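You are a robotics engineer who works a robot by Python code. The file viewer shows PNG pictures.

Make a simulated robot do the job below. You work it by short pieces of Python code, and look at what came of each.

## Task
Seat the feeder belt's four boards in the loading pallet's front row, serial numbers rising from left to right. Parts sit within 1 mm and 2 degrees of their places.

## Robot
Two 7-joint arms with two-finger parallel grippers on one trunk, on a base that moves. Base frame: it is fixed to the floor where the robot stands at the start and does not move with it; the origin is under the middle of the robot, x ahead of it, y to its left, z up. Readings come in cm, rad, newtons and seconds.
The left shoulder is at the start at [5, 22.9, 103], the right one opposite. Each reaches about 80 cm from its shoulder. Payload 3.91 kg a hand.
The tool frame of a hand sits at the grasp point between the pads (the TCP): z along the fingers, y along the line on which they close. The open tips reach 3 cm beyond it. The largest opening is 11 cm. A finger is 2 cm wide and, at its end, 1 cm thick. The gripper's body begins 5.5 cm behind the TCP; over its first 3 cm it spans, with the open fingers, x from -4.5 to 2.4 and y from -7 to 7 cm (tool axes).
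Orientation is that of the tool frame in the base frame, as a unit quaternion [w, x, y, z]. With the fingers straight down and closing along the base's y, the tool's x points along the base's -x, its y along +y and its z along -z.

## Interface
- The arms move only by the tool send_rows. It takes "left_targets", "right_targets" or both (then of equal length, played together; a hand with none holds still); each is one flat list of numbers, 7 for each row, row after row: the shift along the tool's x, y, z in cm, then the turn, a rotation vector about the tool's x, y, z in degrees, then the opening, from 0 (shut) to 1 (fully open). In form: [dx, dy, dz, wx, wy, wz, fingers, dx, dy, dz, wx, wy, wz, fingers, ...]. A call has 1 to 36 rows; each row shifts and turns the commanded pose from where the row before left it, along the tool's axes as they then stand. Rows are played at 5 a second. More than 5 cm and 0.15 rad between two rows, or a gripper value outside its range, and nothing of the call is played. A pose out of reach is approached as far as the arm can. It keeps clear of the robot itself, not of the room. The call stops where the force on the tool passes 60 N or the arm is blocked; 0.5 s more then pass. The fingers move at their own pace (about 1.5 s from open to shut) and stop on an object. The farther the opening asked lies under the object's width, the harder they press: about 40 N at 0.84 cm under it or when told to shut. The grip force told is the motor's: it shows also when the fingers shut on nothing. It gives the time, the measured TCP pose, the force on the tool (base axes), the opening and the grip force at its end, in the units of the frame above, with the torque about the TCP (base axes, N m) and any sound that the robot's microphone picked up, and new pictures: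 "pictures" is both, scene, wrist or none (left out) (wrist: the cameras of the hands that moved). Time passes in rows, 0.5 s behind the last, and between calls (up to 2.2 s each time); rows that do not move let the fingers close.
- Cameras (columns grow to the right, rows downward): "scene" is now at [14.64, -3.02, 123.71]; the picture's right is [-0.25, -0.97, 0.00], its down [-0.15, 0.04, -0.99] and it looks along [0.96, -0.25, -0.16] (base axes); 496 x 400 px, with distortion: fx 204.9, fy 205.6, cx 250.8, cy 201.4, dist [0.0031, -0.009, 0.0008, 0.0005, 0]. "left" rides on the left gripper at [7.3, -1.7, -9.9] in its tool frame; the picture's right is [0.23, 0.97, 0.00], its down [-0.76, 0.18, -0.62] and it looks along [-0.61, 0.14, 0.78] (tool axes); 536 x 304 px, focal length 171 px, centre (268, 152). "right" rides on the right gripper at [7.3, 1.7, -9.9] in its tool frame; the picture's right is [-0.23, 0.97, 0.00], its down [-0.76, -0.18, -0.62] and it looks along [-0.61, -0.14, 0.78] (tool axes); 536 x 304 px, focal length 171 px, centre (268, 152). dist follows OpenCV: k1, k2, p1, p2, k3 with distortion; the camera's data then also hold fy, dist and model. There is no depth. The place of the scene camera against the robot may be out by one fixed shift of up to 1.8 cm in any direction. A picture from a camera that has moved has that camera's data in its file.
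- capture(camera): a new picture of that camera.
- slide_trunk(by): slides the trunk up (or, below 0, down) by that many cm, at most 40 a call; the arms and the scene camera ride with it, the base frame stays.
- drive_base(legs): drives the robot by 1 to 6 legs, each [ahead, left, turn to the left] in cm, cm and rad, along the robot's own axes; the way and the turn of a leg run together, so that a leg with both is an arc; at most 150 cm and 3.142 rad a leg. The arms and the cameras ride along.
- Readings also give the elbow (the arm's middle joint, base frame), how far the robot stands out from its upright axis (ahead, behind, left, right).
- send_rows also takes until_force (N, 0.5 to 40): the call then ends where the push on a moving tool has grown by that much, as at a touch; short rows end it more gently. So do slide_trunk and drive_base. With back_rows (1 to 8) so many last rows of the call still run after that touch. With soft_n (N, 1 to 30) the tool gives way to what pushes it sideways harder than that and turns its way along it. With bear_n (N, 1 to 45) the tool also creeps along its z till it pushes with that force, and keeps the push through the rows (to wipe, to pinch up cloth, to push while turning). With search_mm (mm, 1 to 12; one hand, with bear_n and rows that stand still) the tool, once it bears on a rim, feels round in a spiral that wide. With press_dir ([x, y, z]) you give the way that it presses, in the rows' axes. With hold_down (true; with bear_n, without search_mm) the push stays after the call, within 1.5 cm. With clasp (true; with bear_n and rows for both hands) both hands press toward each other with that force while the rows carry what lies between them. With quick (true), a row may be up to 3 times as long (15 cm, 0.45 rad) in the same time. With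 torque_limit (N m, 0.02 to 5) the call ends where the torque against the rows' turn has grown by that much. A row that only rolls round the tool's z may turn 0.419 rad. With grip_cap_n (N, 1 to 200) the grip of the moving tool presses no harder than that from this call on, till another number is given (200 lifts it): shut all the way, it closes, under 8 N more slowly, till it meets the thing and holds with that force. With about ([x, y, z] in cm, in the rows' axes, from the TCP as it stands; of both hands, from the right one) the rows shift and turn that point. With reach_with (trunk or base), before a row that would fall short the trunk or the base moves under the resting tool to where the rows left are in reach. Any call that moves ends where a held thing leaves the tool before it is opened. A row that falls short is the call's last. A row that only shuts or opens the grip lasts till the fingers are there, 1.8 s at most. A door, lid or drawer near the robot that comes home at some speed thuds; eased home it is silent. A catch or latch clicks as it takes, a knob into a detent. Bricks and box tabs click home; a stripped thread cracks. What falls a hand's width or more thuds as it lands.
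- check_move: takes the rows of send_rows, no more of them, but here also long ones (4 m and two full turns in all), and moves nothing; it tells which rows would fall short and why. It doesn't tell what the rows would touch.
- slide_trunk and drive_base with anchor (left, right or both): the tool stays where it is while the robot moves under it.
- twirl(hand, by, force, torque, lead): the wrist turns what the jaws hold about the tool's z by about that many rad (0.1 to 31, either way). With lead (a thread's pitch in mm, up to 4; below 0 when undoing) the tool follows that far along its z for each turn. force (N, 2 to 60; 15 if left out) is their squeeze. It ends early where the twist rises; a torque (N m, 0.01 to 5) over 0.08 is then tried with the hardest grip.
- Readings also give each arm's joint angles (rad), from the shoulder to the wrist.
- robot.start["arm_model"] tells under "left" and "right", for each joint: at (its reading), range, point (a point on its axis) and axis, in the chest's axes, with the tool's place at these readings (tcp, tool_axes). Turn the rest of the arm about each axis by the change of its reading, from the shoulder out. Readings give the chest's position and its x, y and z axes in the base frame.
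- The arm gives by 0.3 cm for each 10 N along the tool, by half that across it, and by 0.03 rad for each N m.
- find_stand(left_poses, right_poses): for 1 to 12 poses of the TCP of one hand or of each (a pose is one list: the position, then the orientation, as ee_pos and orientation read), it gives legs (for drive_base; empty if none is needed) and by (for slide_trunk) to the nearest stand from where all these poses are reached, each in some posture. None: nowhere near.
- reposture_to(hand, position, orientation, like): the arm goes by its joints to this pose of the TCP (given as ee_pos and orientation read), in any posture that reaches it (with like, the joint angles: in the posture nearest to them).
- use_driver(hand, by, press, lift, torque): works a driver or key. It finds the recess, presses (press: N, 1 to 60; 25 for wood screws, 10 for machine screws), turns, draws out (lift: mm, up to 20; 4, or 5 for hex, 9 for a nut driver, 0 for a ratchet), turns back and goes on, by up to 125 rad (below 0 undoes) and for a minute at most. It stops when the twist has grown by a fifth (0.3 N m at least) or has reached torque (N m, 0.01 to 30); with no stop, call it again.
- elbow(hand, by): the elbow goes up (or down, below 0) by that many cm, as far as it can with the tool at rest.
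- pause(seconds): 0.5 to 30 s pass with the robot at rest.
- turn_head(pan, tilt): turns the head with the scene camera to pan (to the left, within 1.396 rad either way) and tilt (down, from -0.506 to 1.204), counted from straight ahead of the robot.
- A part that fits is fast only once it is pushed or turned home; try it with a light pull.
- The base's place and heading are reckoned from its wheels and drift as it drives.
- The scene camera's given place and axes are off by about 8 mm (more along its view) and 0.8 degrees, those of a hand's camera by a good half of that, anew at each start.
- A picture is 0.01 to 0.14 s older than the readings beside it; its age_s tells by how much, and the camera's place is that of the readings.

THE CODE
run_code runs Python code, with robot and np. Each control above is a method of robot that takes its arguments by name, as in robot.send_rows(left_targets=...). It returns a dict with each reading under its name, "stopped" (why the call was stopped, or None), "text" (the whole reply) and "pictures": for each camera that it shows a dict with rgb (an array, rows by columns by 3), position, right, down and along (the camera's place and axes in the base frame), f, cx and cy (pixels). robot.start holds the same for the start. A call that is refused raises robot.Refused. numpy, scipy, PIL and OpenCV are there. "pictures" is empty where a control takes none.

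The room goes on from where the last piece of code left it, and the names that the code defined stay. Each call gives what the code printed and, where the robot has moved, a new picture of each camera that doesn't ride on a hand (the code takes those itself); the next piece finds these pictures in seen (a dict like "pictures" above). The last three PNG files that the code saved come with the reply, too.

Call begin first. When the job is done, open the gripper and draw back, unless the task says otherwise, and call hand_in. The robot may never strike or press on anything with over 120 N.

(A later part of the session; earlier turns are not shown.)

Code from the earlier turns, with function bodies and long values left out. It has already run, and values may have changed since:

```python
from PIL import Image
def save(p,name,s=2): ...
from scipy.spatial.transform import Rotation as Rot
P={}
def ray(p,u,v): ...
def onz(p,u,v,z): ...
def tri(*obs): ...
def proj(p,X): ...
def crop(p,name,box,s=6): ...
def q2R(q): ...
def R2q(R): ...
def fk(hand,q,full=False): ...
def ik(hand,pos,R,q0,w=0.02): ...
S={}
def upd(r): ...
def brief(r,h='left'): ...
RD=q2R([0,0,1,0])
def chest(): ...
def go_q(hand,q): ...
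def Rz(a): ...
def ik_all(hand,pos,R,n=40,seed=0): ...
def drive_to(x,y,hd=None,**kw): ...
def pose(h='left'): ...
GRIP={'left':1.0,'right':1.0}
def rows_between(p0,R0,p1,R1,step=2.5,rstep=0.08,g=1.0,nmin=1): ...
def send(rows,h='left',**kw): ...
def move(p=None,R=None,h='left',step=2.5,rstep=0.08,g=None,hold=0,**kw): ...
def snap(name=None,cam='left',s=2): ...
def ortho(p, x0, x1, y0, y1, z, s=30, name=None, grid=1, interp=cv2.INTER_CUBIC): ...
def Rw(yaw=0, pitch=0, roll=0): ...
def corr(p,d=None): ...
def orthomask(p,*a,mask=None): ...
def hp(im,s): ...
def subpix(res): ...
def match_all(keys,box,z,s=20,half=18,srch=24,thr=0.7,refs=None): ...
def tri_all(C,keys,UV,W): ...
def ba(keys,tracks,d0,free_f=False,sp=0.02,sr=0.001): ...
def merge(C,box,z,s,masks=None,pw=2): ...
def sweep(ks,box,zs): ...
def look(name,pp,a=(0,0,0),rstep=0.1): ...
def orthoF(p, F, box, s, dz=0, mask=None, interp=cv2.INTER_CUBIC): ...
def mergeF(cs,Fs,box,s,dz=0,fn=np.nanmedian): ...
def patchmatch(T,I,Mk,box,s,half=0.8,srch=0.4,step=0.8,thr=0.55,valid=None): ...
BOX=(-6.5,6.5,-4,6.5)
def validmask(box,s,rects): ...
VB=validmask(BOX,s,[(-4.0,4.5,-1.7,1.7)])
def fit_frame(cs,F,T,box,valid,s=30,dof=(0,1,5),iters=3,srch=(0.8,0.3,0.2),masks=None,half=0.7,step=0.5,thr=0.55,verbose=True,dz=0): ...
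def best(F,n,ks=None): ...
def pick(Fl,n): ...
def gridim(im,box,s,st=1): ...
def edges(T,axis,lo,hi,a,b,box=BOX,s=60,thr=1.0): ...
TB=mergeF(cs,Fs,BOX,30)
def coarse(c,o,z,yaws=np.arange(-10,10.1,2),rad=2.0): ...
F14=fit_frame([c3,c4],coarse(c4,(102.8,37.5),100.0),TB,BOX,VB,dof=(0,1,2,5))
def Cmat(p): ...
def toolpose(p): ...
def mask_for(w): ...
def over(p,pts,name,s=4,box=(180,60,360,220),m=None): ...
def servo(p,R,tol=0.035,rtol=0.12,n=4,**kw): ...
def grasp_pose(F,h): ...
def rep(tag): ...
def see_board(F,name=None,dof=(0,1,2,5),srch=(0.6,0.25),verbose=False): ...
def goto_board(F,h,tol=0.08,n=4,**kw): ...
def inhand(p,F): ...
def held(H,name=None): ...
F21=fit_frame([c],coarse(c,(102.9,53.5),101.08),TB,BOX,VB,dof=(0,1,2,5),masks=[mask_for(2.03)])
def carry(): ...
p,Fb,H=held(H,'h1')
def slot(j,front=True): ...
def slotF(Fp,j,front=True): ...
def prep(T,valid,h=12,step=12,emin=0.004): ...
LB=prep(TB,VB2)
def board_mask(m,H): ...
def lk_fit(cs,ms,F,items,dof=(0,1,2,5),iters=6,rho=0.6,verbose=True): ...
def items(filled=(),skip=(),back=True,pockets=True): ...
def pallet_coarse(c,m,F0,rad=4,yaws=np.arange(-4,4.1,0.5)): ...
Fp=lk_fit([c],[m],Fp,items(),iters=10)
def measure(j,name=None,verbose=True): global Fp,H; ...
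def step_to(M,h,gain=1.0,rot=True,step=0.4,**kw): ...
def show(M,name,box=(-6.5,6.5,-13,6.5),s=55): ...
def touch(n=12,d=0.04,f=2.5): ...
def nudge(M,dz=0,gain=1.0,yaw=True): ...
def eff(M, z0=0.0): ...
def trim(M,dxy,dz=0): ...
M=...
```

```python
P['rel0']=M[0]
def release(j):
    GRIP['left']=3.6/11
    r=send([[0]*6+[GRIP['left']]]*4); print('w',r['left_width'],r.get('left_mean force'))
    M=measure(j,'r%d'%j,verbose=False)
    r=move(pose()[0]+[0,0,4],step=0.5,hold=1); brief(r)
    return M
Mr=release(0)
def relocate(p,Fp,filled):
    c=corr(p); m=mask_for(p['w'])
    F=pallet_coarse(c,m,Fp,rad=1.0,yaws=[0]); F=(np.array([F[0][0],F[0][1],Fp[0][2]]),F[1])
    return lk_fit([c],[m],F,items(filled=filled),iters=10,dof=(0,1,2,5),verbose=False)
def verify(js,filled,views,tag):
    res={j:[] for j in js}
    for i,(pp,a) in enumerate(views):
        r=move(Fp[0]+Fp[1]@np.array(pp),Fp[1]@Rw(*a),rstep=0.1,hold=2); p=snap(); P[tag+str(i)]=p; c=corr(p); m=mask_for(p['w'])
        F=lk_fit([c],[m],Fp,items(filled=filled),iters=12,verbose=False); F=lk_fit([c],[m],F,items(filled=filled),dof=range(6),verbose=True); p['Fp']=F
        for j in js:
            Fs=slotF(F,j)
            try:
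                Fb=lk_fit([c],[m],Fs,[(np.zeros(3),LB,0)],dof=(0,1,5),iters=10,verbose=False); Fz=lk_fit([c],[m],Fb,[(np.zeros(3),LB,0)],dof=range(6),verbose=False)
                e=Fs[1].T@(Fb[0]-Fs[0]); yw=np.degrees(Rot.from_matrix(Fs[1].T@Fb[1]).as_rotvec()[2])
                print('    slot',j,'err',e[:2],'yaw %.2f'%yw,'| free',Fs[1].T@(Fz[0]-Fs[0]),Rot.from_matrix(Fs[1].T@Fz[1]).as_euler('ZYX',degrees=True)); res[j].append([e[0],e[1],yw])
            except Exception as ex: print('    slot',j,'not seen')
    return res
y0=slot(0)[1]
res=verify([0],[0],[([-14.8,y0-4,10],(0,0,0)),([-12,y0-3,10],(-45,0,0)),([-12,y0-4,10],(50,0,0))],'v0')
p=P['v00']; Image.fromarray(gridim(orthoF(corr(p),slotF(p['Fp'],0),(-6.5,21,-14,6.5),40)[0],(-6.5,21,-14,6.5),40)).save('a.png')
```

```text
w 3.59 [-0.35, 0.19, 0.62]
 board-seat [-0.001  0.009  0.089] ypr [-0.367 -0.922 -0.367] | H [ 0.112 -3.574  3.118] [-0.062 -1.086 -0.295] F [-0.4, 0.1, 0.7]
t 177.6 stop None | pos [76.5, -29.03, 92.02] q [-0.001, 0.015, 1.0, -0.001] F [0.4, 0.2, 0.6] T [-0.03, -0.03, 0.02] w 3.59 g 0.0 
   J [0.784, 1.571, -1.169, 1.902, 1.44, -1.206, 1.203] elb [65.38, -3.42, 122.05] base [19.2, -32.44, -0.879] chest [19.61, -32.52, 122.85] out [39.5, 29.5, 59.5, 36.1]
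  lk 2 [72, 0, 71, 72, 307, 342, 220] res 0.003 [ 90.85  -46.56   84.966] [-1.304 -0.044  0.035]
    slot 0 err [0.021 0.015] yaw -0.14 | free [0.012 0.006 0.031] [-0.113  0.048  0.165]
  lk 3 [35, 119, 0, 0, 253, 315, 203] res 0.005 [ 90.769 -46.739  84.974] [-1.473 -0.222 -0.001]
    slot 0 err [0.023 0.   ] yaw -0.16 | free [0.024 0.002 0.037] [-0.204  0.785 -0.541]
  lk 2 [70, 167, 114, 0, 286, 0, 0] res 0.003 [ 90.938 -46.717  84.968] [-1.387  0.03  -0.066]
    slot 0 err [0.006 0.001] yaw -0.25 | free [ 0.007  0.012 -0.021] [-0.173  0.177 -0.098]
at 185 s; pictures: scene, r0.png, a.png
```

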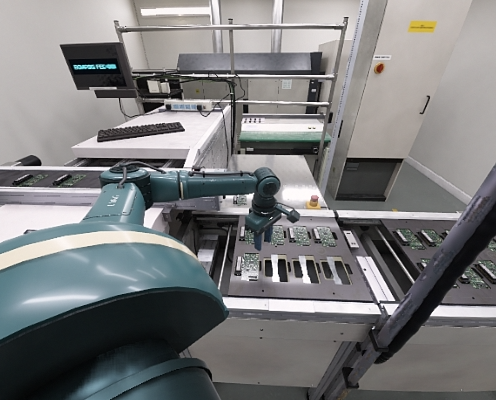

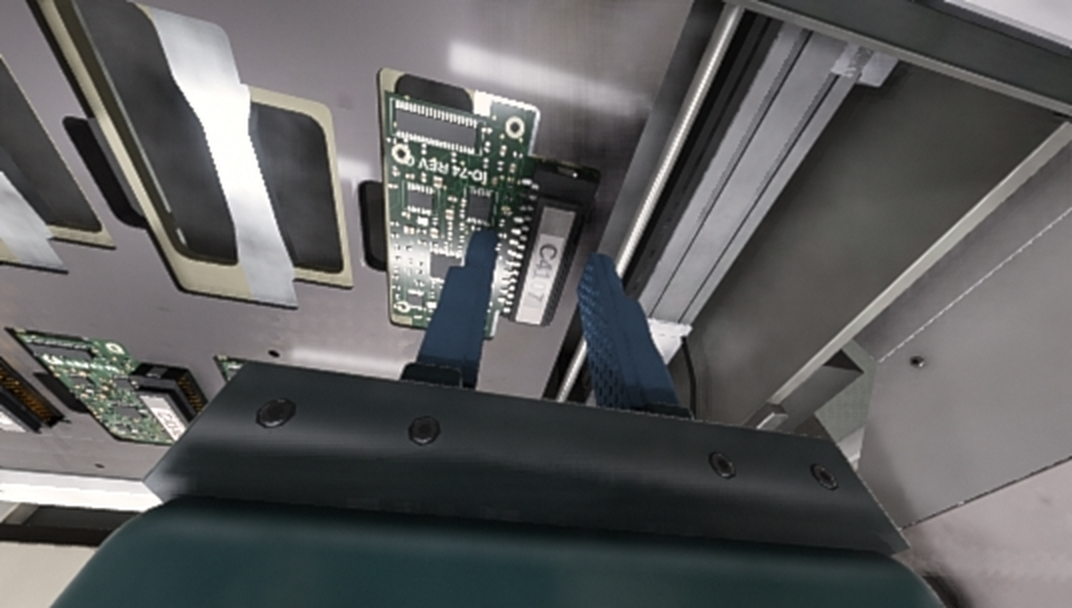

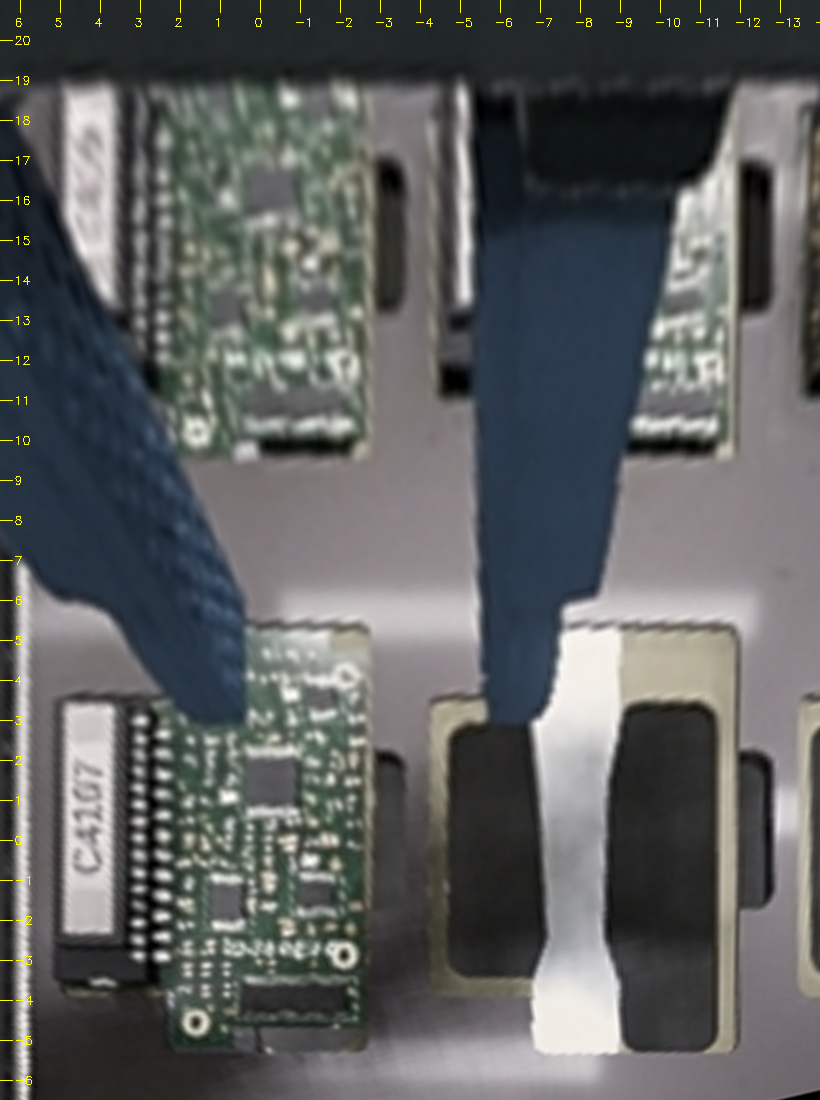

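```python
FILLED=[0]; SEAT={0:np.array([0.017,0.005,0])}
GP=np.array([0,3.565,0])
def fetch_approach(F0,by,name):
    GRIP['left']=3.8/11
    r=carry(); r=drive_to(27,by); brief(r)
    if r['stopped']: return None
    pg,Rg=grasp_pose(F0,0); r=move([pg[0],pg[1],112],RD,step=2); r=move([pg[0],pg[1],108],RD,step=1.5,hold=2); brief(r)
    p=snap(name); c=corr(p)
    F=coarse(c,F0[0][:2],101.08,rad=3.0)
    F=fit_frame([c],F,TB,BOX,VB,dof=(0,1,2,5),masks=[mask_for(p['w'])])
    Image.fromarray(np.rot90(orthoF(c,F,(-6,6,-3,5.5),70,1.25)[0],-1).copy()).save('a.png')
    return F
F=fetch_approach(F14,18,'f1')
```

```text
t 194.3 stop None | pos [83.55, 24.9, 112.91] q [0.001, 0.005, 1.0, -0.001] F [-0.5, -0.2, 0.4] T [0.0, 0.01, 0.0] w 3.83 g 0.0 
   J [1.159, 1.806, -0.923, 2.011, 1.763, -1.749, 1.127] elb [69.27, 51.08, 125.98] base [27.72, 17.48, -0.888] chest [27.78, 17.29, 122.79] out [35.2, 29.5, 59.3, 36.2]
t 199.2 stop None | pos [102.8, 41.11, 108.04] q [0.002, -0.001, 1.0, 0.002] F [0.6, 0.3, -0.5] T [-0.01, 0.03, 0.03] w 3.83 g 0.0 
   J [0.997, 1.607, -0.867, 0.983, 1.508, -1.688, 0.267] elb [73.37, 47.1, 123.46] base [27.73, 17.51, -0.888] chest [27.78, 17.47, 122.78] out [34.9, 29.5, 78.4, 36.1]
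  coarse 0.82
  n [67] med 0.03 o [102.981  37.021 101.17 ] ypr [-2.33  0.    0.  ]
at 199 s; pictures: scene, f1.png, a.png
```

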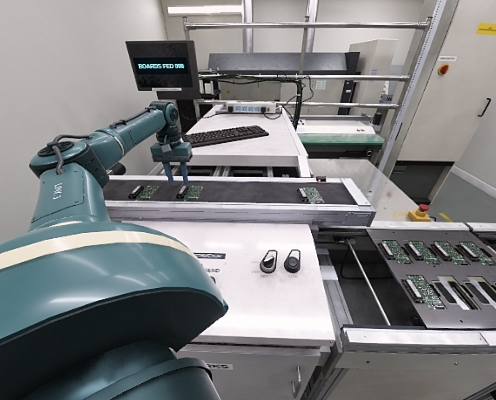

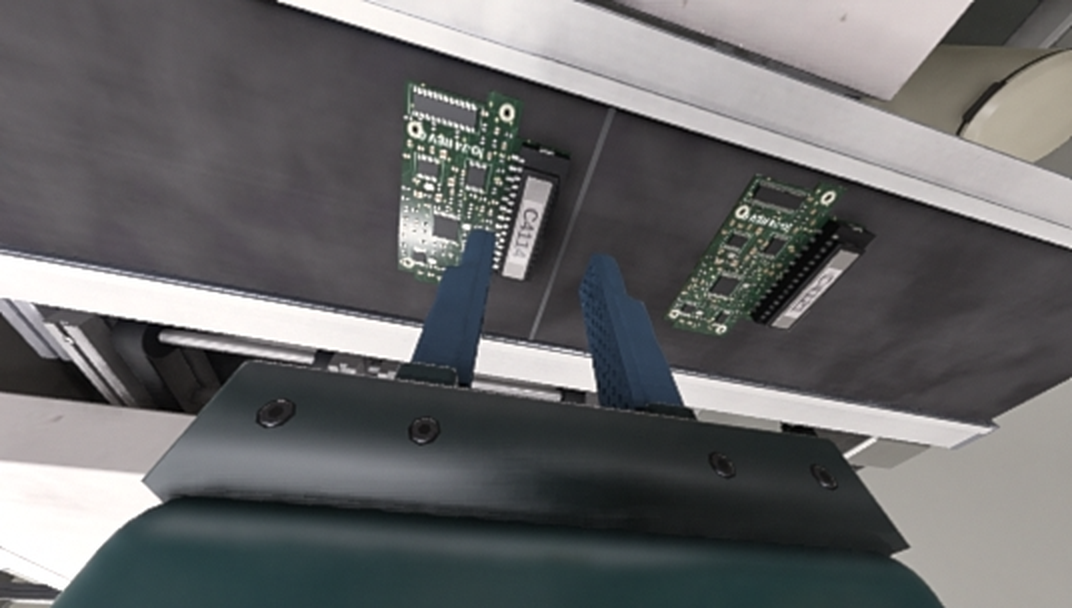

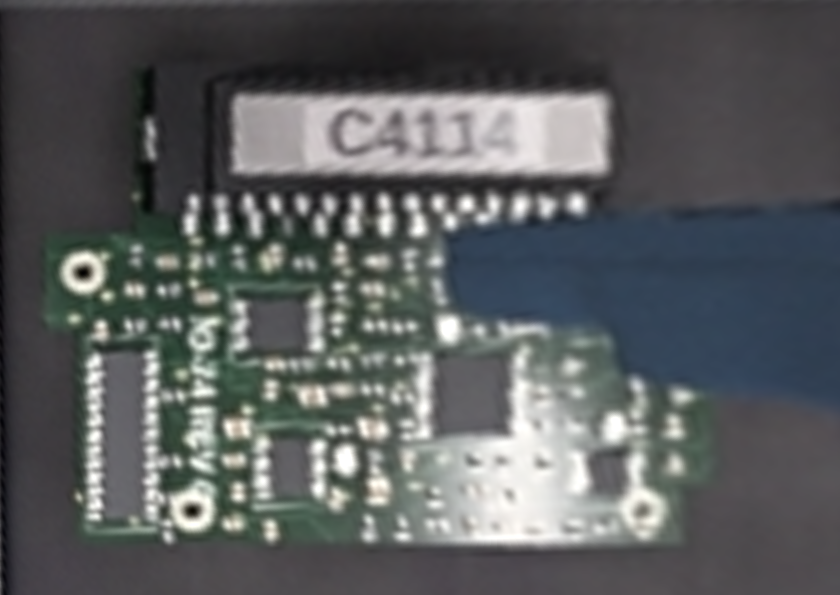

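```python
def pick_up(F,name):
    global H
    F=goto_board(F,4.9,tol=0.12,n=2,until_force=4)
    F=goto_board(F,3.25,tol=0.08,n=3,until_force=4)
    p,F=see_board(F); H=inhand(p,F); print('before',H[0],S['left_ft_force'])
    assert abs(H[0][0])<0.25 and abs(H[0][1]+3.565)<0.25 and 3.1<H[0][2]<3.4
    GRIP['left']=0.0
    r=send([[0]*6+[0.0]]*3,grip_cap_n=15); brief(r)
    _,_,H=held(H)
    r=move(pose()[0]+[0,0,2.0],step=0.4,hold=2); brief(r)
    p,_,H=held(H,name)
pick_up(F,'f2')
```

```text
err [ 0.292 -0.622 -2.074] [-0.341  0.298 -2.623]
  err [0.063 0.044 0.181] [-0.021  0.221  0.001]
  err [-0.082 -0.044  0.026] [ 0.038 -0.399  0.067]
  err [-0.082 -0.044 -1.625] [ 0.038 -0.399  0.066]
  err [-0.001 -0.014 -0.011] [-0.012  0.114  0.018]
before [ 0.006 -3.58   3.26 ] [0.3, -0.3, -1.0]
t 205.4 stop None | pos [103.01, 40.51, 104.45] q [0.001, 0.022, 1.0, -0.001] F [0.1, 0.0, -0.3] T [-0.03, 0.0, 0.01] w 2.03 g 11.7 
   J [0.927, 1.599, -0.935, 0.979, 1.59, -1.571, 0.227] elb [73.55, 46.87, 123.33] base [27.73, 17.51, -0.888] chest [27.78, 17.48, 122.78] out [35.5, 29.5, 78.4, 36.1]
  in hand [ 0.005 -3.561  3.248] [ 0.122  0.291 -0.018] world ypr [-2.364  0.179 -0.002] w 2.03
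t 207.3 stop None | pos [103.07, 40.59, 106.4] q [0.002, 0.022, 1.0, -0.001] F [0.3, -0.1, -0.5] T [0.03, 0.03, 0.04] w 2.03 g 12.2 
   J [0.962, 1.593, -0.885, 0.974, 1.539, -1.639, 0.223] elb [73.92, 46.53, 123.54] base [27.73, 17.51, -0.888] chest [27.78, 17.48, 122.78] out [35.5, 29.5, 78.4, 36.1]
  in hand [ 0.008 -3.56   3.242] [0.117 0.3   0.007] world ypr [-2.465  0.158 -0.042] w 2.03
at 207 s; pictures: scene, f2.png
```

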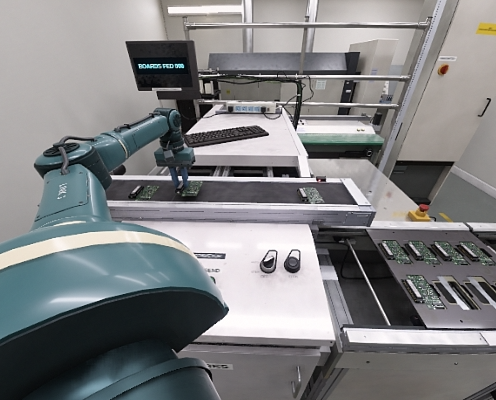

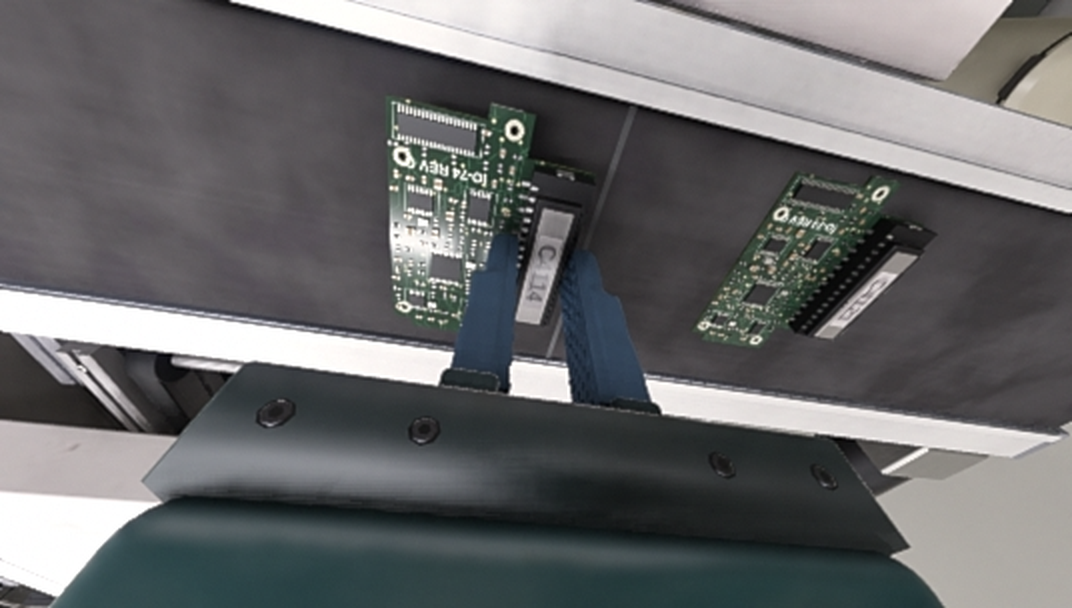

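```python
def bring(j,by,name):
    global Fp,H
    r=carry(); r=drive_to(20,by); brief(r); assert not r['stopped']
    t=slotF(Fp,j)[0]+Fp[1]@GP
    r=move([t[0],t[1],102],RD,step=2); r=move([t[0],t[1],94],RD,step=1.5,hold=2); brief(r)
    p,Fb,H=held(H); c=corr(p); m=board_mask(mask_for(p['w']),H)
    Fp=pallet_coarse(c,m,(np.array([Fp[0][0],Fp[0][1],84.95]),Fp[1]))
    M=measure(j); assert np.abs(M[3][:2]).max()<4
    step_to(M,2.5,step=0.8); M=measure(j); assert np.abs(M[3][:2]).max()<0.4
    step_to(M,0.8,until_force=4); M=measure(j,name); show(M,'a.png',(-6.5,6.5,-11,11),50)
    return M
M=bring(1,-36,'h5')
```

```text
t 215.8 stop None | pos [75.44, -28.81, 113.02] q [0.0, -0.001, 1.0, -0.002] F [0.2, 0.5, 0.0] T [0.0, 0.04, 0.0] w 2.03 g 11.5 
   J [1.082, 1.824, -0.859, 1.998, 1.782, -1.733, 1.121] elb [60.93, -2.84, 126.43] base [19.51, -36.55, -0.883] chest [19.56, -36.77, 122.34] out [35.1, 29.5, 59.3, 36.1]
t 220.3 stop None | pos [76.2, -38.23, 94.02] q [-0.001, -0.001, 1.0, 0.003] F [-0.5, -0.1, -0.5] T [0.03, 0.01, -0.01] w 2.03 g 11.7 
   J [0.801, 1.447, -1.047, 1.885, 1.41, -1.375, 1.318] elb [67.14, -10.43, 119.33] base [19.51, -36.58, -0.883] chest [19.52, -36.8, 122.57] out [43.0, 29.5, 59.5, 36.2]
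  in hand [-0.001 -3.563  3.248] [ 0.059  0.215 -0.415] world ypr [ 0.188  0.343 -0.071] w 2.03
  coarse 0.42 [ 90.444 -47.009  84.95 ] -0.5
  lk 2 [19, 5, 60, 82, 43, 265, 205, 128] res 0.003 [ 90.3   -46.877  85.013] [-1.406  0.     0.   ]
 board-seat [0.65  0.265 5.819] ypr [1.557 0.395 0.473] | H [ 0.004 -3.564  3.238] [0.022 0.268 0.129] F [-0.5, -0.1, -0.5]
  lk 2 [0, 0, 0, 37, 1, 323, 147, 117] res 0.004 [ 90.36  -46.898  84.972] [-1.517  0.     0.   ]
 board-seat [-0.05   0.055  2.493] ypr [-0.271  0.417  0.153] | H [ 0.003 -3.564  3.241] [0.034 0.286 0.027] F [-0.4, 0.1, 0.2]
  lk 3 [0, 0, 0, 25, 0, 327, 79, 105] res 0.004 [ 90.413 -47.013  84.87 ] [-1.498  0.     0.   ]
 board-seat [ 0.012 -0.014  0.778] ypr [ 0.153 -0.058 -0.008] | H [ 0.004 -3.564  3.241] [ 0.028  0.28  -0.077] F [-1.0, -0.3, -0.1]
at 223 s; pictures: scene, h5.png, a.png
```

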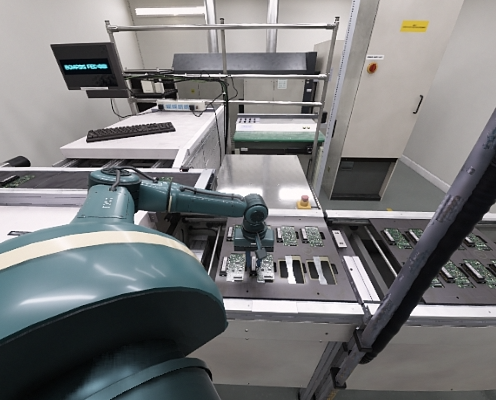

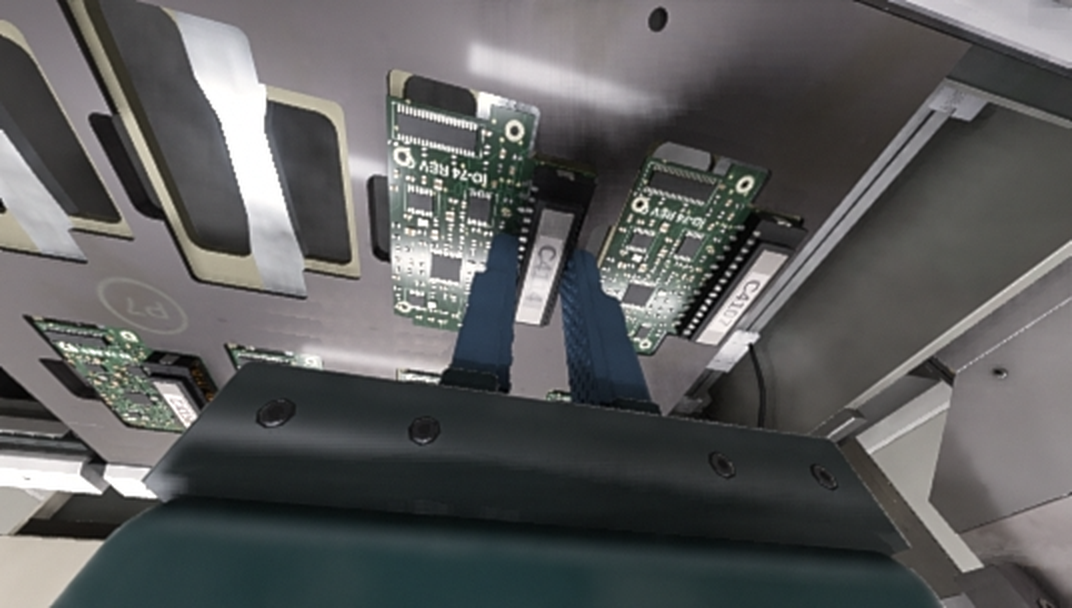

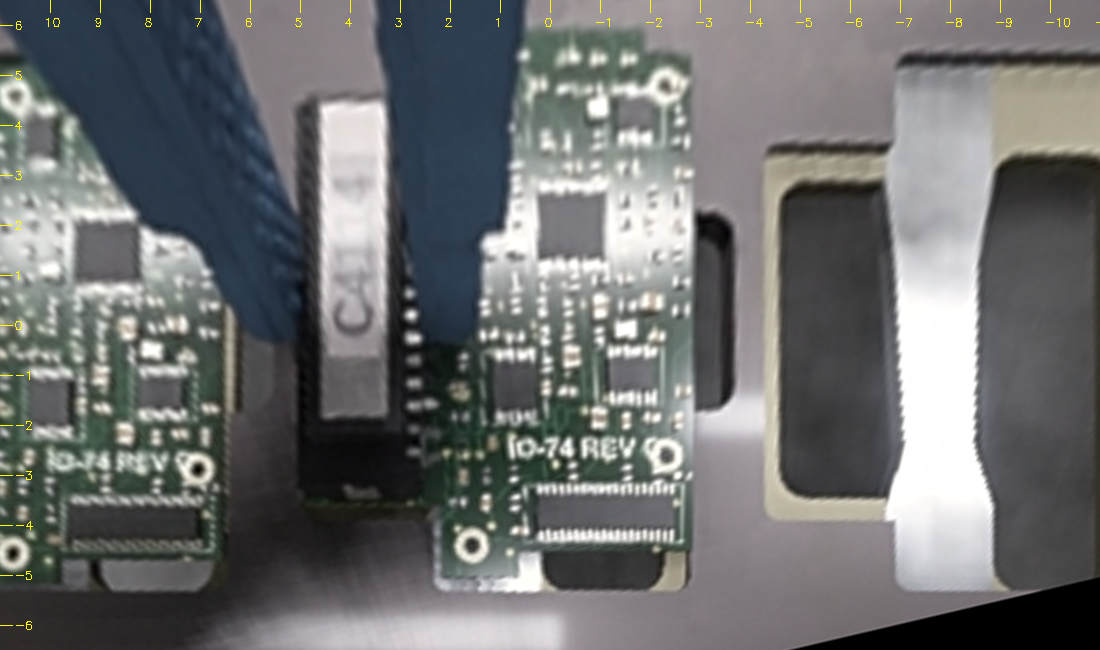

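```python
def set_down(j,M):
    r=nudge(M,dz=0.17-M[3][2],gain=0.7); M=measure(j,verbose=False); print('  F',r['left_mean force'])
    for i in range(6):
        if r['left_mean force'][2]>1.6: break
        r=nudge(M,dz=-0.08,gain=0.5); M=measure(j,verbose=False); print('  F',r['left_mean force'])
    assert M[3][2]<0.16, 'sits high'
    for i in range(7):
        e=eff(M,0.02); print('eff',e)
        fz=r['left_mean force'][2]
        if np.abs(e[:2]).max()<0.025 and fz>1.0: break
        r=trim(M,-0.6*e[:2],dz=-0.04 if fz<1.2 else (0.04 if fz>5 else 0)); M=measure(j,verbose=False); print('  F',r['left_mean force'])
    return M
M=set_down(1,M); show(M,'a.png',(-6.5,6.5,-11,11),50)
```

```text
board-seat [ 0.055 -0.017  0.234] ypr [ 0.139 -0.089 -0.087] | H [ 0.005 -3.564  3.241] [ 0.028  0.305 -0.119] F [-0.9, 0.5, 0.1]
  F [0.7, -0.16, -0.56]
 board-seat [-0.049 -0.024  0.132] ypr [0.209 0.025 0.072] | H [ 0.004 -3.564  3.242] [ 0.034  0.296 -0.081] F [0.1, 0.2, -0.4]
  F [-0.08, 0.19, -0.39]
 board-seat [-0.057 -0.041  0.075] ypr [0.199 0.103 0.115] | H [ 0.009 -3.563  3.23 ] [0.047 0.397 0.109] F [-1.0, 0.5, 0.6]
  F [0.11, -0.14, 0.5]
 board-seat [-0.066 -0.057  0.068] ypr [0.171 0.175 0.071] | H [ 0.009 -3.562  3.229] [0.052 0.388 0.109] F [1.0, 0.8, 2.8]
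  F [0.25, 0.65, 2.56]
eff [-0.039 -0.063  0.02 ]
 board-seat [0.008 0.011 0.068] ypr [0.145 0.251 0.081] | H [ 0.009 -3.563  3.228] [0.044 0.397 0.148] F [0.1, 0.4, 3.4]
  F [-0.14, -0.23, 2.5]
eff [0.036 0.005 0.02 ]
 board-seat [ 0.014 -0.029  0.056] ypr [ 0.143  0.213 -0.004] | H [ 0.006 -3.564  3.236] [0.029 0.359 0.014] F [-0.2, 1.5, 2.0]
  F [-0.18, 0.62, 2.45]
eff [ 0.034 -0.033  0.02 ]
 board-seat [ 0.004 -0.014  0.066] ypr [0.136 0.267 0.08 ] | H [ 0.009 -3.564  3.227] [0.031 0.413 0.097] F [0.8, -0.1, 0.1]
  F [-0.04, -0.03, 0.32]
eff [ 0.031 -0.019  0.02 ]
 board-seat [-0.055  0.08   0.068] ypr [0.136 0.174 0.078] | H [ 0.01  -3.563  3.227] [0.033 0.412 0.111] F [0.6, 0.6, 2.9]
  F [0.62, 0.36, 1.93]
eff [-0.027  0.074  0.02 ]
 board-seat [-0.081  0.076  0.067] ypr [0.113 0.185 0.05 ] | H [ 0.01  -3.563  3.226] [0.029 0.429 0.082] F [0.6, 0.5, 2.7]
  F [0.69, -0.12, 2.85]
eff [-0.054  0.07   0.02 ]
 board-seat [-0.033  0.016  0.064] ypr [0.109 0.239 0.059] | H [ 0.009 -3.563  3.225] [0.03  0.404 0.054] F [-0.8, 1.6, 3.3]
  F [-0.38, 0.96, 2.96]
eff [-0.007  0.01   0.02 ]
at 235 s; pictures: scene, a.png
```

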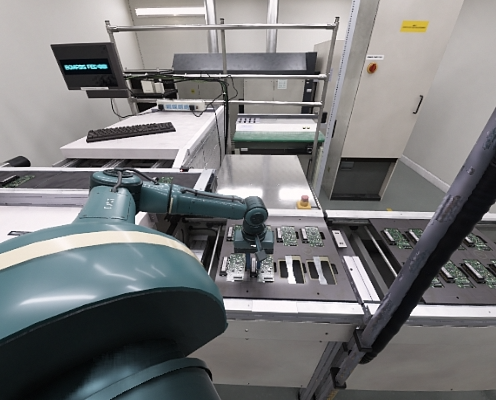

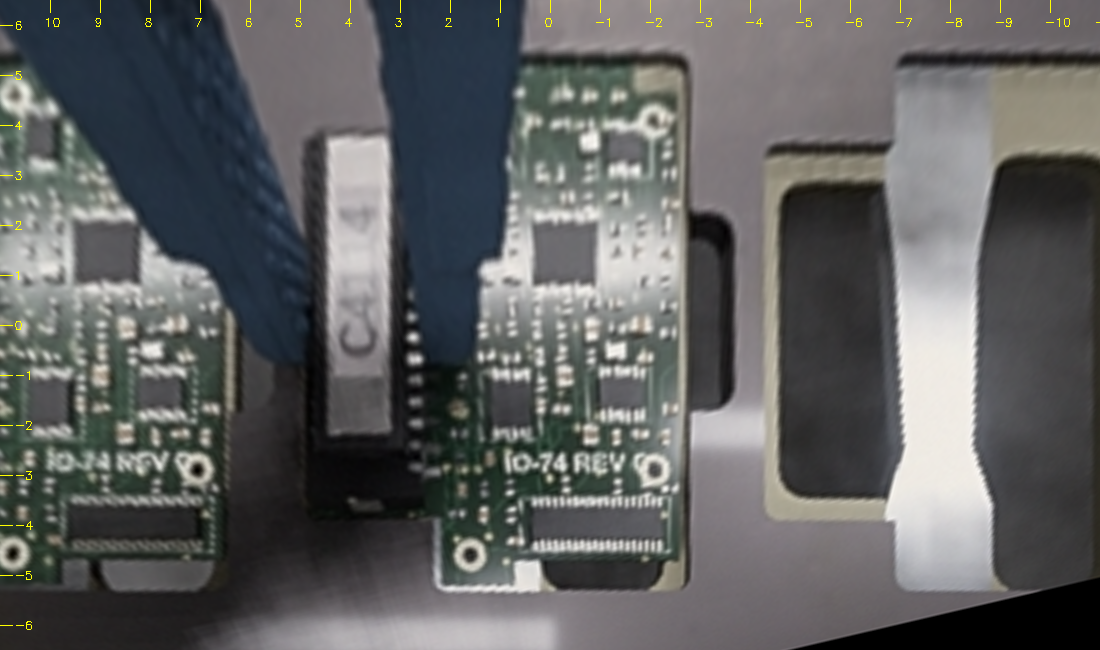

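```python
Mr=release(1)
y0=slot(1)[1]
res=verify([0,1],[0,1],[([-14.8,y0-3,10],(0,0,0)),([-12,y0-3,10],(-45,0,0)),([-12,y0-4,10],(50,0,0))],'v1')
```

```text
w 3.63 [-0.24, 0.23, 0.59]
 board-seat [-0.014  0.014  0.058] ypr [ 0.044 -0.715 -0.061] | H [ 0.086 -3.568  3.125] [-0.006 -0.582 -0.023] F [0.1, 0.8, -0.1]
t 237.8 stop None | pos [75.75, -38.34, 92.11] q [0.002, 0.012, 1.0, 0.0] F [-1.2, -0.9, 0.2] T [0.01, -0.03, -0.04] w 3.63 g 0.1 
   J [0.754, 1.429, -1.052, 1.887, 1.374, -1.326, 1.314] elb [66.87, -10.71, 118.55] base [19.51, -36.58, -0.883] chest [19.5, -36.79, 122.57] out [42.7, 29.5, 59.5, 36.2]
  lk 2 [0, 85, 0, 74, 309, 332] res 0.005 [ 90.274 -47.022  84.931] [-1.416 -0.031 -0.033]
    slot 0 err [0.01 0.01] yaw -0.25 | free [-0.008 -0.027  0.052] [-0.138  0.099  0.32 ]
    slot 1 err [-0.009  0.023] yaw 0.29 | free [-0.025  0.012  0.046] [0.356 0.154 0.272]
  lk 2 [190, 30, 121, 0, 267, 309] res 0.004 [ 90.258 -47.042  84.932] [-1.416  0.02  -0.022]
    slot 0 err [ 0.004 -0.019] yaw -0.08 | free [-0.023 -0.059  0.129] [0.026 0.924 0.028]
    slot 1 err [-0.009  0.008] yaw 0.19 | free [-0.007  0.012  0.054] [ 0.109  1.124 -0.237]
  lk 2 [9, 65, 156, 122, 289, 0] res 0.004 [ 90.385 -46.979  84.818] [-1.301 -0.183 -0.02 ]
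    slot 0 err [0.004 0.082] yaw -0.13 | free [ 0.078 -0.411  0.512] [ 0.212 -0.081 -1.031]
    slot 1 err [-0.014  0.066] yaw 0.10 | free [-0.016  0.048  0.036] [0.217 0.273 0.123]
at 245 s; pictures: scene, r1.png
```

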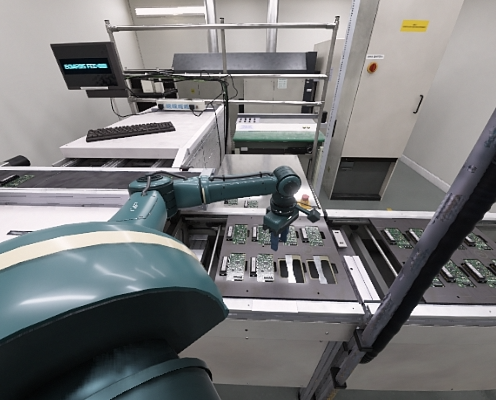

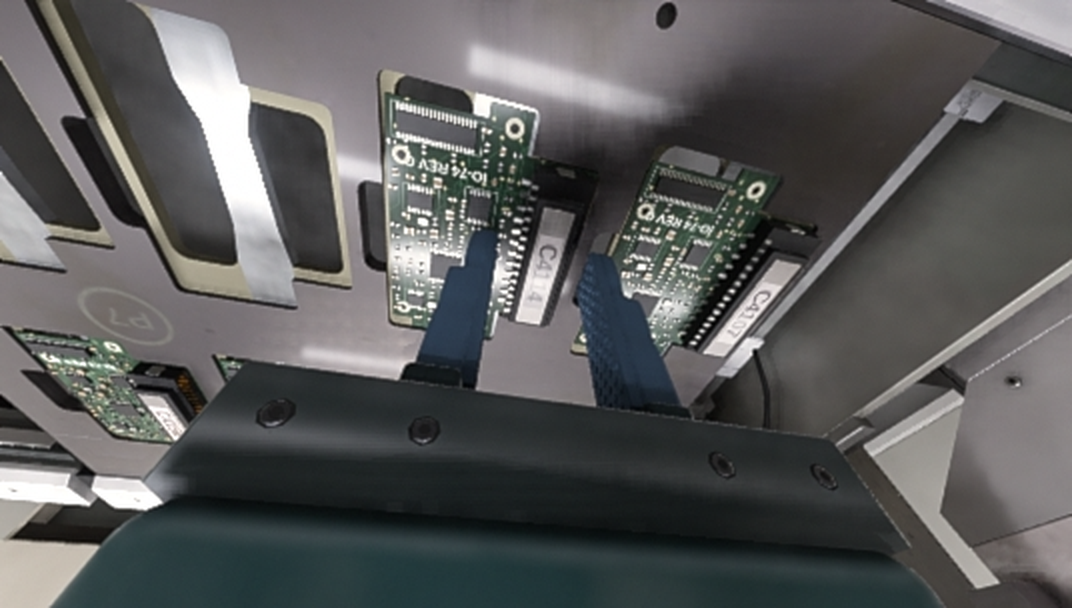

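```python
FILLED=[0,1]; SEAT[1]=np.array([-0.009,0.015,0]); SEAT[0]=np.array([0.012,0.003,0])
F=fetch_approach(F21,34,'f3')
```

```text
t 255.6 stop None | pos [82.48, 41.09, 113.02] q [0.002, 0.001, 1.0, -0.001] F [1.2, -0.2, -0.2] T [-0.01, -0.02, -0.01] w 3.82 g 0.0 
   J [1.23, 1.799, -0.97, 1.995, 1.752, -1.78, 1.126] elb [68.17, 67.01, 125.32] base [26.84, 33.77, -0.892] chest [26.43, 33.49, 122.48] out [35.1, 29.5, 59.2, 36.2]
t 259.7 stop None | pos [102.65, 56.92, 108.01] q [-0.001, 0.001, 1.0, 0.002] F [0.4, -0.2, 0.7] T [-0.01, -0.01, -0.02] w 3.82 g 0.0 
   J [1.086, 1.529, -0.843, 0.867, 1.395, -1.744, 0.204] elb [73.27, 61.01, 122.26] base [26.84, 33.8, -0.892] chest [26.49, 33.45, 122.4] out [35.7, 29.5, 79.5, 36.2]
  coarse 0.76
  n [76] med 0.03 o [102.088  53.437 101.071] ypr [-1.048  0.     0.   ]
at 260 s; pictures: scene, f3.png, a.png
```

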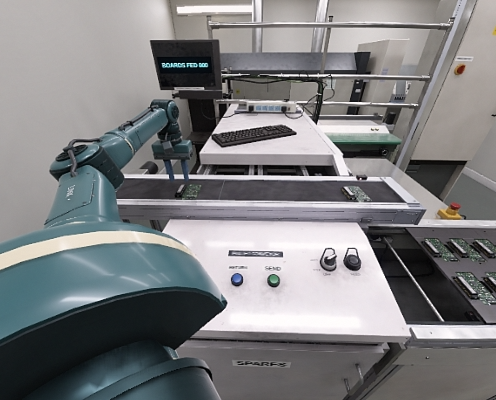

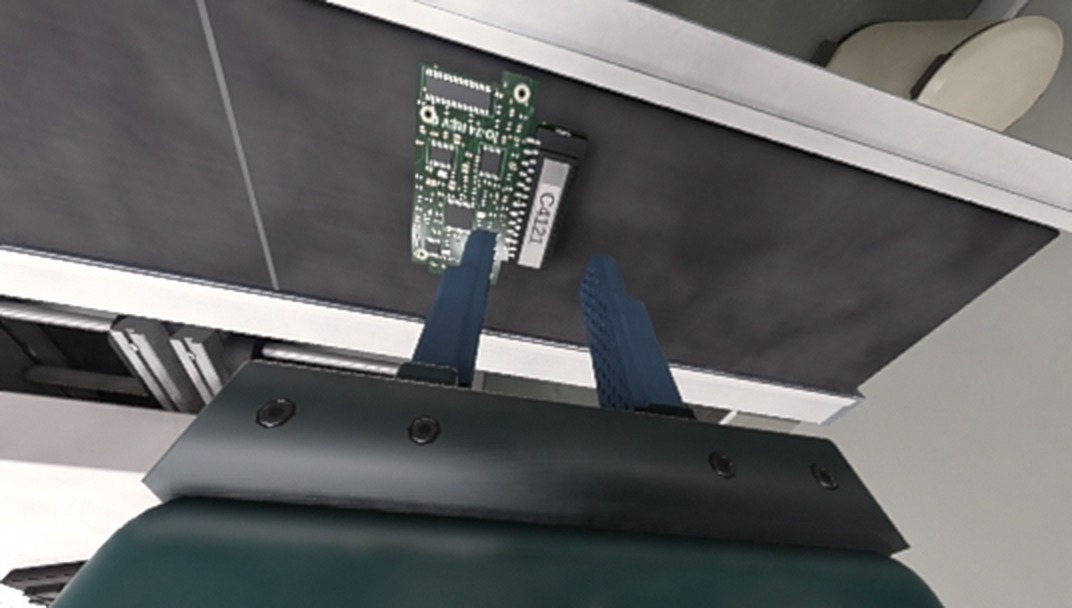

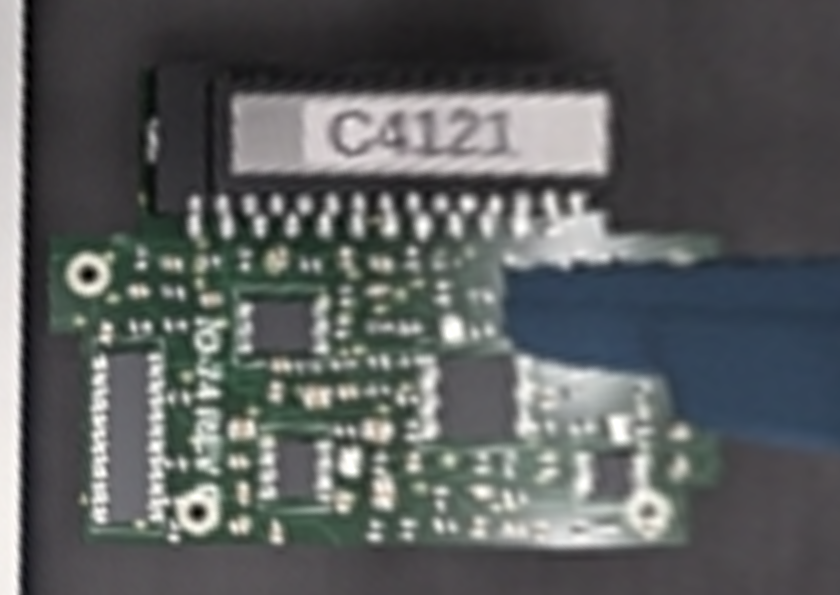

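```python
pick_up(F,'f4')
assert 1.9<S['left_width']<2.2 and abs(H[0][1]+3.563)<0.1
M=bring(2,-37,'h6')
```

```text
err [-0.633 -0.039 -2.071] [-0.153 -0.06  -0.948]
  err [0.046 0.102 0.094] [ 0.374 -0.054 -0.409]
  err [ 0.003 -0.06   0.097] [-0.124  0.37   0.034]
  err [ 0.003 -0.06  -1.553] [-0.124  0.37   0.033]
  err [ 0.04   0.041 -0.13 ] [-0.18  -0.151  0.08 ]
  err [-0.065  0.03   0.088] [-0.217 -0.043  0.108]
  err [ 0.05   0.02  -0.048] [ 0.263 -0.064  0.057]
before [-0.057 -3.529  3.315] [-0.8, -0.6, 0.4]
t 267.5 stop None | pos [102.15, 56.88, 104.39] q [0.0, 0.009, 1.0, -0.002] F [0.1, -1.0, -0.6] T [0.01, -0.03, 0.06] w 2.03 g 11.8 
   J [0.96, 1.587, -0.941, 0.937, 1.573, -1.59, 0.223] elb [72.28, 62.32, 122.66] base [26.84, 33.8, -0.892] chest [26.49, 33.45, 122.4] out [35.2, 29.5, 79.0, 36.2]
  in hand [-0.044 -3.562  3.286] [0.062 0.149 0.018] world ypr [-1.039  0.223 -0.26 ] w 2.03
t 269.4 stop None | pos [102.15, 56.87, 106.37] q [-0.001, 0.009, 1.0, -0.001] F [-0.3, -0.4, -1.0] T [0.02, 0.0, 0.0] w 2.03 g 11.8 
   J [0.998, 1.581, -0.89, 0.932, 1.515, -1.662, 0.222] elb [72.44, 62.04, 122.7] base [26.84, 33.8, -0.892] chest [26.5, 33.45, 122.4] out [35.2, 29.5, 79.0, 36.2]
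  in hand [-0.044 -3.562  3.284] [0.066 0.123 0.094] world ypr [-1.144  0.168 -0.185] w 2.03
t 278.7 stop None | pos [76.16, -27.17, 113.08] q [-0.001, -0.007, 1.0, 0.0] F [-0.6, 0.7, -0.7] T [0.02, -0.01, 0.0] w 2.03 g 12.1 
   J [1.178, 1.826, -0.939, 1.986, 1.763, -1.758, 1.105] elb [60.64, -2.04, 126.22] base [19.89, -36.29, -0.886] chest [19.72, -36.06, 122.48] out [34.7, 29.5, 59.1, 36.1]
t 283.5 stop None | pos [75.54, -47.47, 93.8] q [-0.002, -0.001, 1.0, 0.002] F [-0.7, 0.1, 0.4] T [0.01, 0.01, 0.0] w 2.03 g 12.8 
   J [0.972, 1.127, -1.112, 1.737, 1.318, -1.527, 1.44] elb [69.71, -17.8, 114.68] base [19.89, -36.32, -0.886] chest [19.72, -36.29, 122.47] out [50.1, 29.5, 56.9, 36.2]
  in hand [-0.053 -3.564  3.294] [ 0.007  0.098 -0.351] world ypr [ 0.019  0.391 -0.054] w 2.03
  coarse 0.27 [ 90.153 -46.527  84.95 ] 0.0
  lk 3 [8, 7, 2, 53, 31, 284, 147, 133] res 0.004 [ 90.116 -46.535  84.999] [-1.428  0.     0.   ]
 board-seat [ 0.385 -0.207  5.499] ypr [1.427 0.625 0.236] | H [-0.04  -3.562  3.272] [-0.015  0.332 -0.061] F [-0.7, 0.1, 0.4]
  lk 2 [0, 0, 0, 0, 4, 342, 135, 109] res 0.005 [ 90.106 -46.518  84.995] [-1.419  0.     0.   ]
 board-seat [-0.113  0.092  2.507] ypr [ 0.229  0.685 -0.146] | H [-0.041 -3.562  3.274] [-0.009  0.347 -0.123] F [0.4, 0.3, -0.2]
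  lk 5 [0, 0, 0, 0, 0, 297, 135, 103] res 0.004 [ 90.23  -46.645  84.946] [-1.34  0.    0.  ]
 board-seat [-0.054 -0.054  0.83 ] ypr [-0.27   0.143 -0.169] | H [-0.044 -3.563  3.281] [-0.01   0.311 -0.245] F [-0.9, 0.4, -1.1]
at 287 s; pictures: scene, f4.png, h6.png, a.png
```

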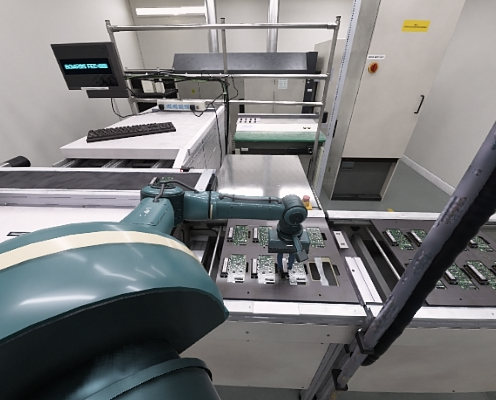

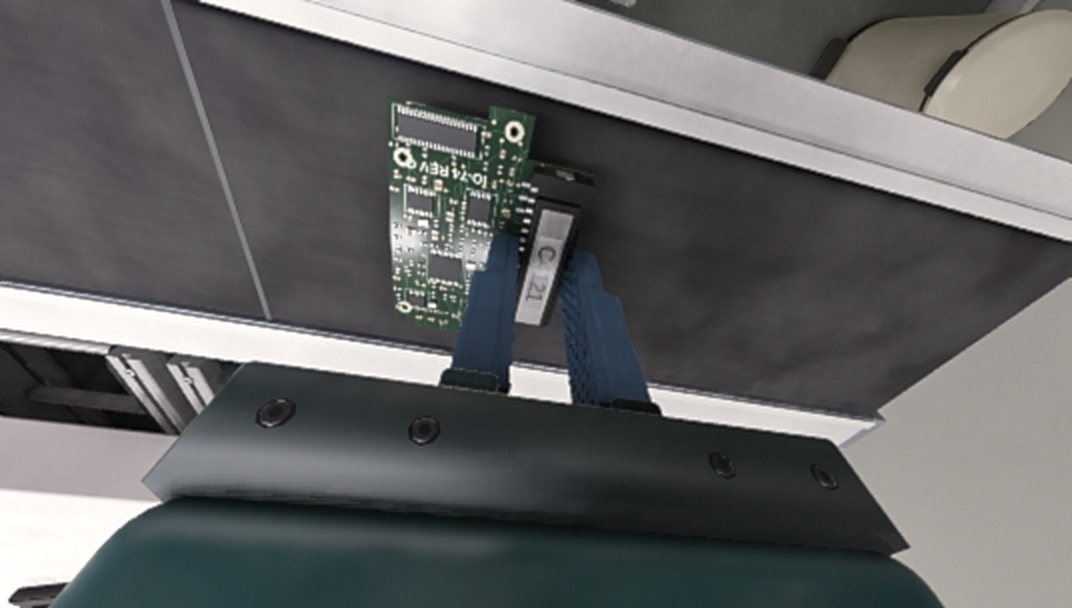

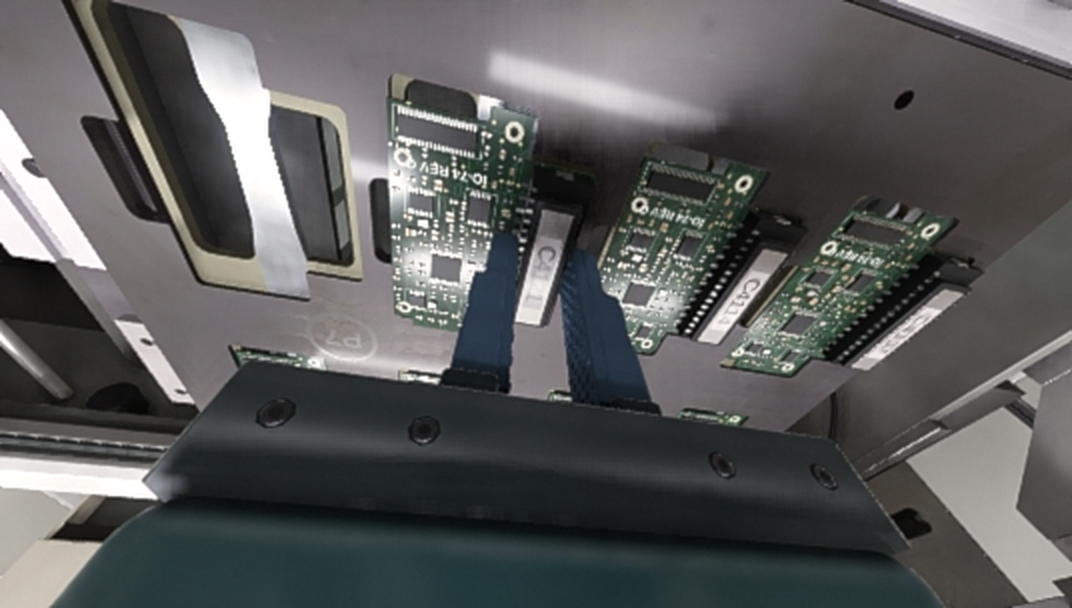

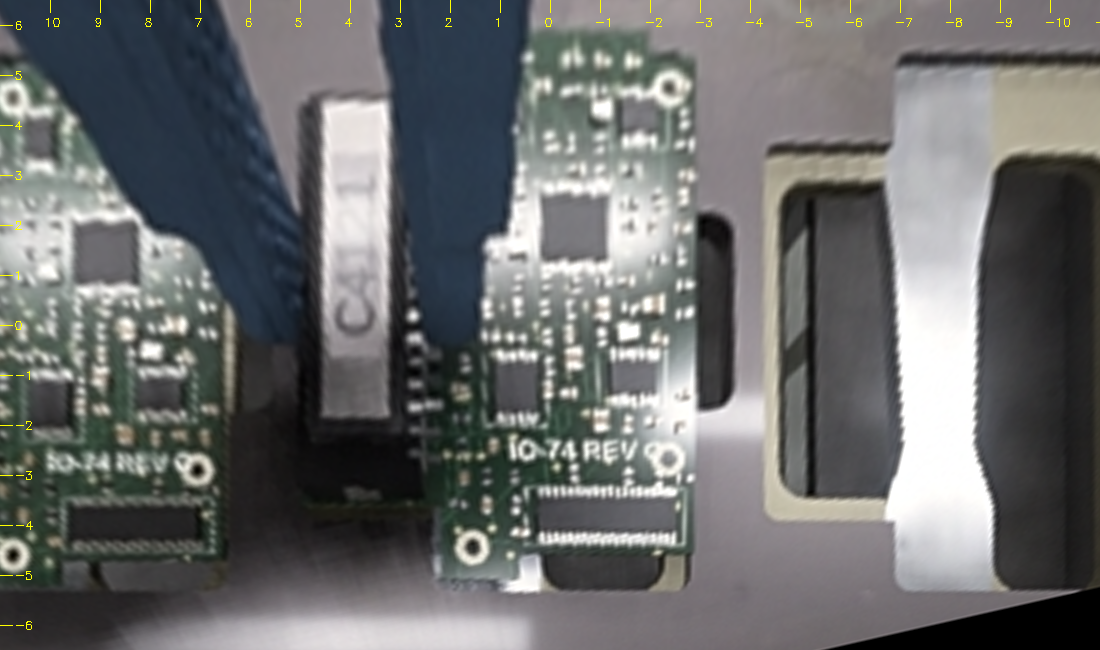

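```python
M=set_down(2,M); show(M,'a.png',(-6.5,6.5,-11,11),50)
```

```text
board-seat [0.018 0.041 0.198] ypr [-0.247  0.193 -0.103] | H [-0.04  -3.561  3.272] [ 0.001  0.383 -0.182] F [-1.4, -0.5, 0.5]
  F [-0.87, -0.34, -0.17]
 board-seat [0.013 0.013 0.109] ypr [-0.289 -0.144 -0.308] | H [-0.041 -3.562  3.272] [-0.011  0.365 -0.169] F [0.8, -0.6, -0.1]
  F [0.13, 0.05, 0.14]
 board-seat [0.001 0.013 0.094] ypr [-0.315  0.128 -0.31 ] | H [-0.039 -3.561  3.269] [ 0.004  0.39  -0.122] F [0.6, -0.3, 0.1]
  F [0.03, -0.03, -0.04]
 board-seat [0.011 0.011 0.087] ypr [ 0.097 -0.04  -0.475] | H [-0.038 -3.563  3.268] [-0.039  0.437 -0.125] F [1.3, -0.1, 2.5]
  F [-0.06, 0.58, 2.16]
eff [0.05  0.002 0.02 ]
 board-seat [-0.116  0.002  0.079] ypr [ 0.162  0.351 -0.398] | H [-0.036 -3.562  3.263] [-0.024  0.477 -0.132] F [0.3, -0.2, -0.1]
  F [0.57, 0.35, 0.45]
eff [-0.082 -0.006  0.02 ]
 board-seat [-0.006  0.037  0.066] ypr [ 0.128  0.378 -0.412] | H [-0.036 -3.563  3.264] [-0.029  0.477 -0.125] F [-0.5, 0.4, 1.6]
  F [-0.02, 0.36, 2.07]
eff [0.021 0.031 0.02 ]
 board-seat [0.045 0.037 0.065] ypr [ 0.125  0.387 -0.432] | H [-0.037 -3.562  3.265] [-0.02   0.481 -0.15 ] F [-0.8, -0.2, 2.6]
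  F [-0.93, -0.3, 2.72]
eff [0.072 0.031 0.02 ]
 board-seat [0.046 0.037 0.067] ypr [ 0.127  0.378 -0.406] | H [-0.036 -3.562  3.264] [-0.019  0.479 -0.125] F [1.2, 0.0, 2.4]
  F [-0.39, 0.16, 2.46]
eff [0.073 0.031 0.02 ]
 board-seat [-0.023  0.023  0.067] ypr [ 0.123  0.374 -0.366] | H [-0.037 -3.562  3.264] [-0.019  0.477 -0.072] F [0.5, 1.3, 4.8]
  F [0.07, -0.12, 4.2]
eff [0.004 0.017 0.02 ]
at 298 s; pictures: scene, a.png
```

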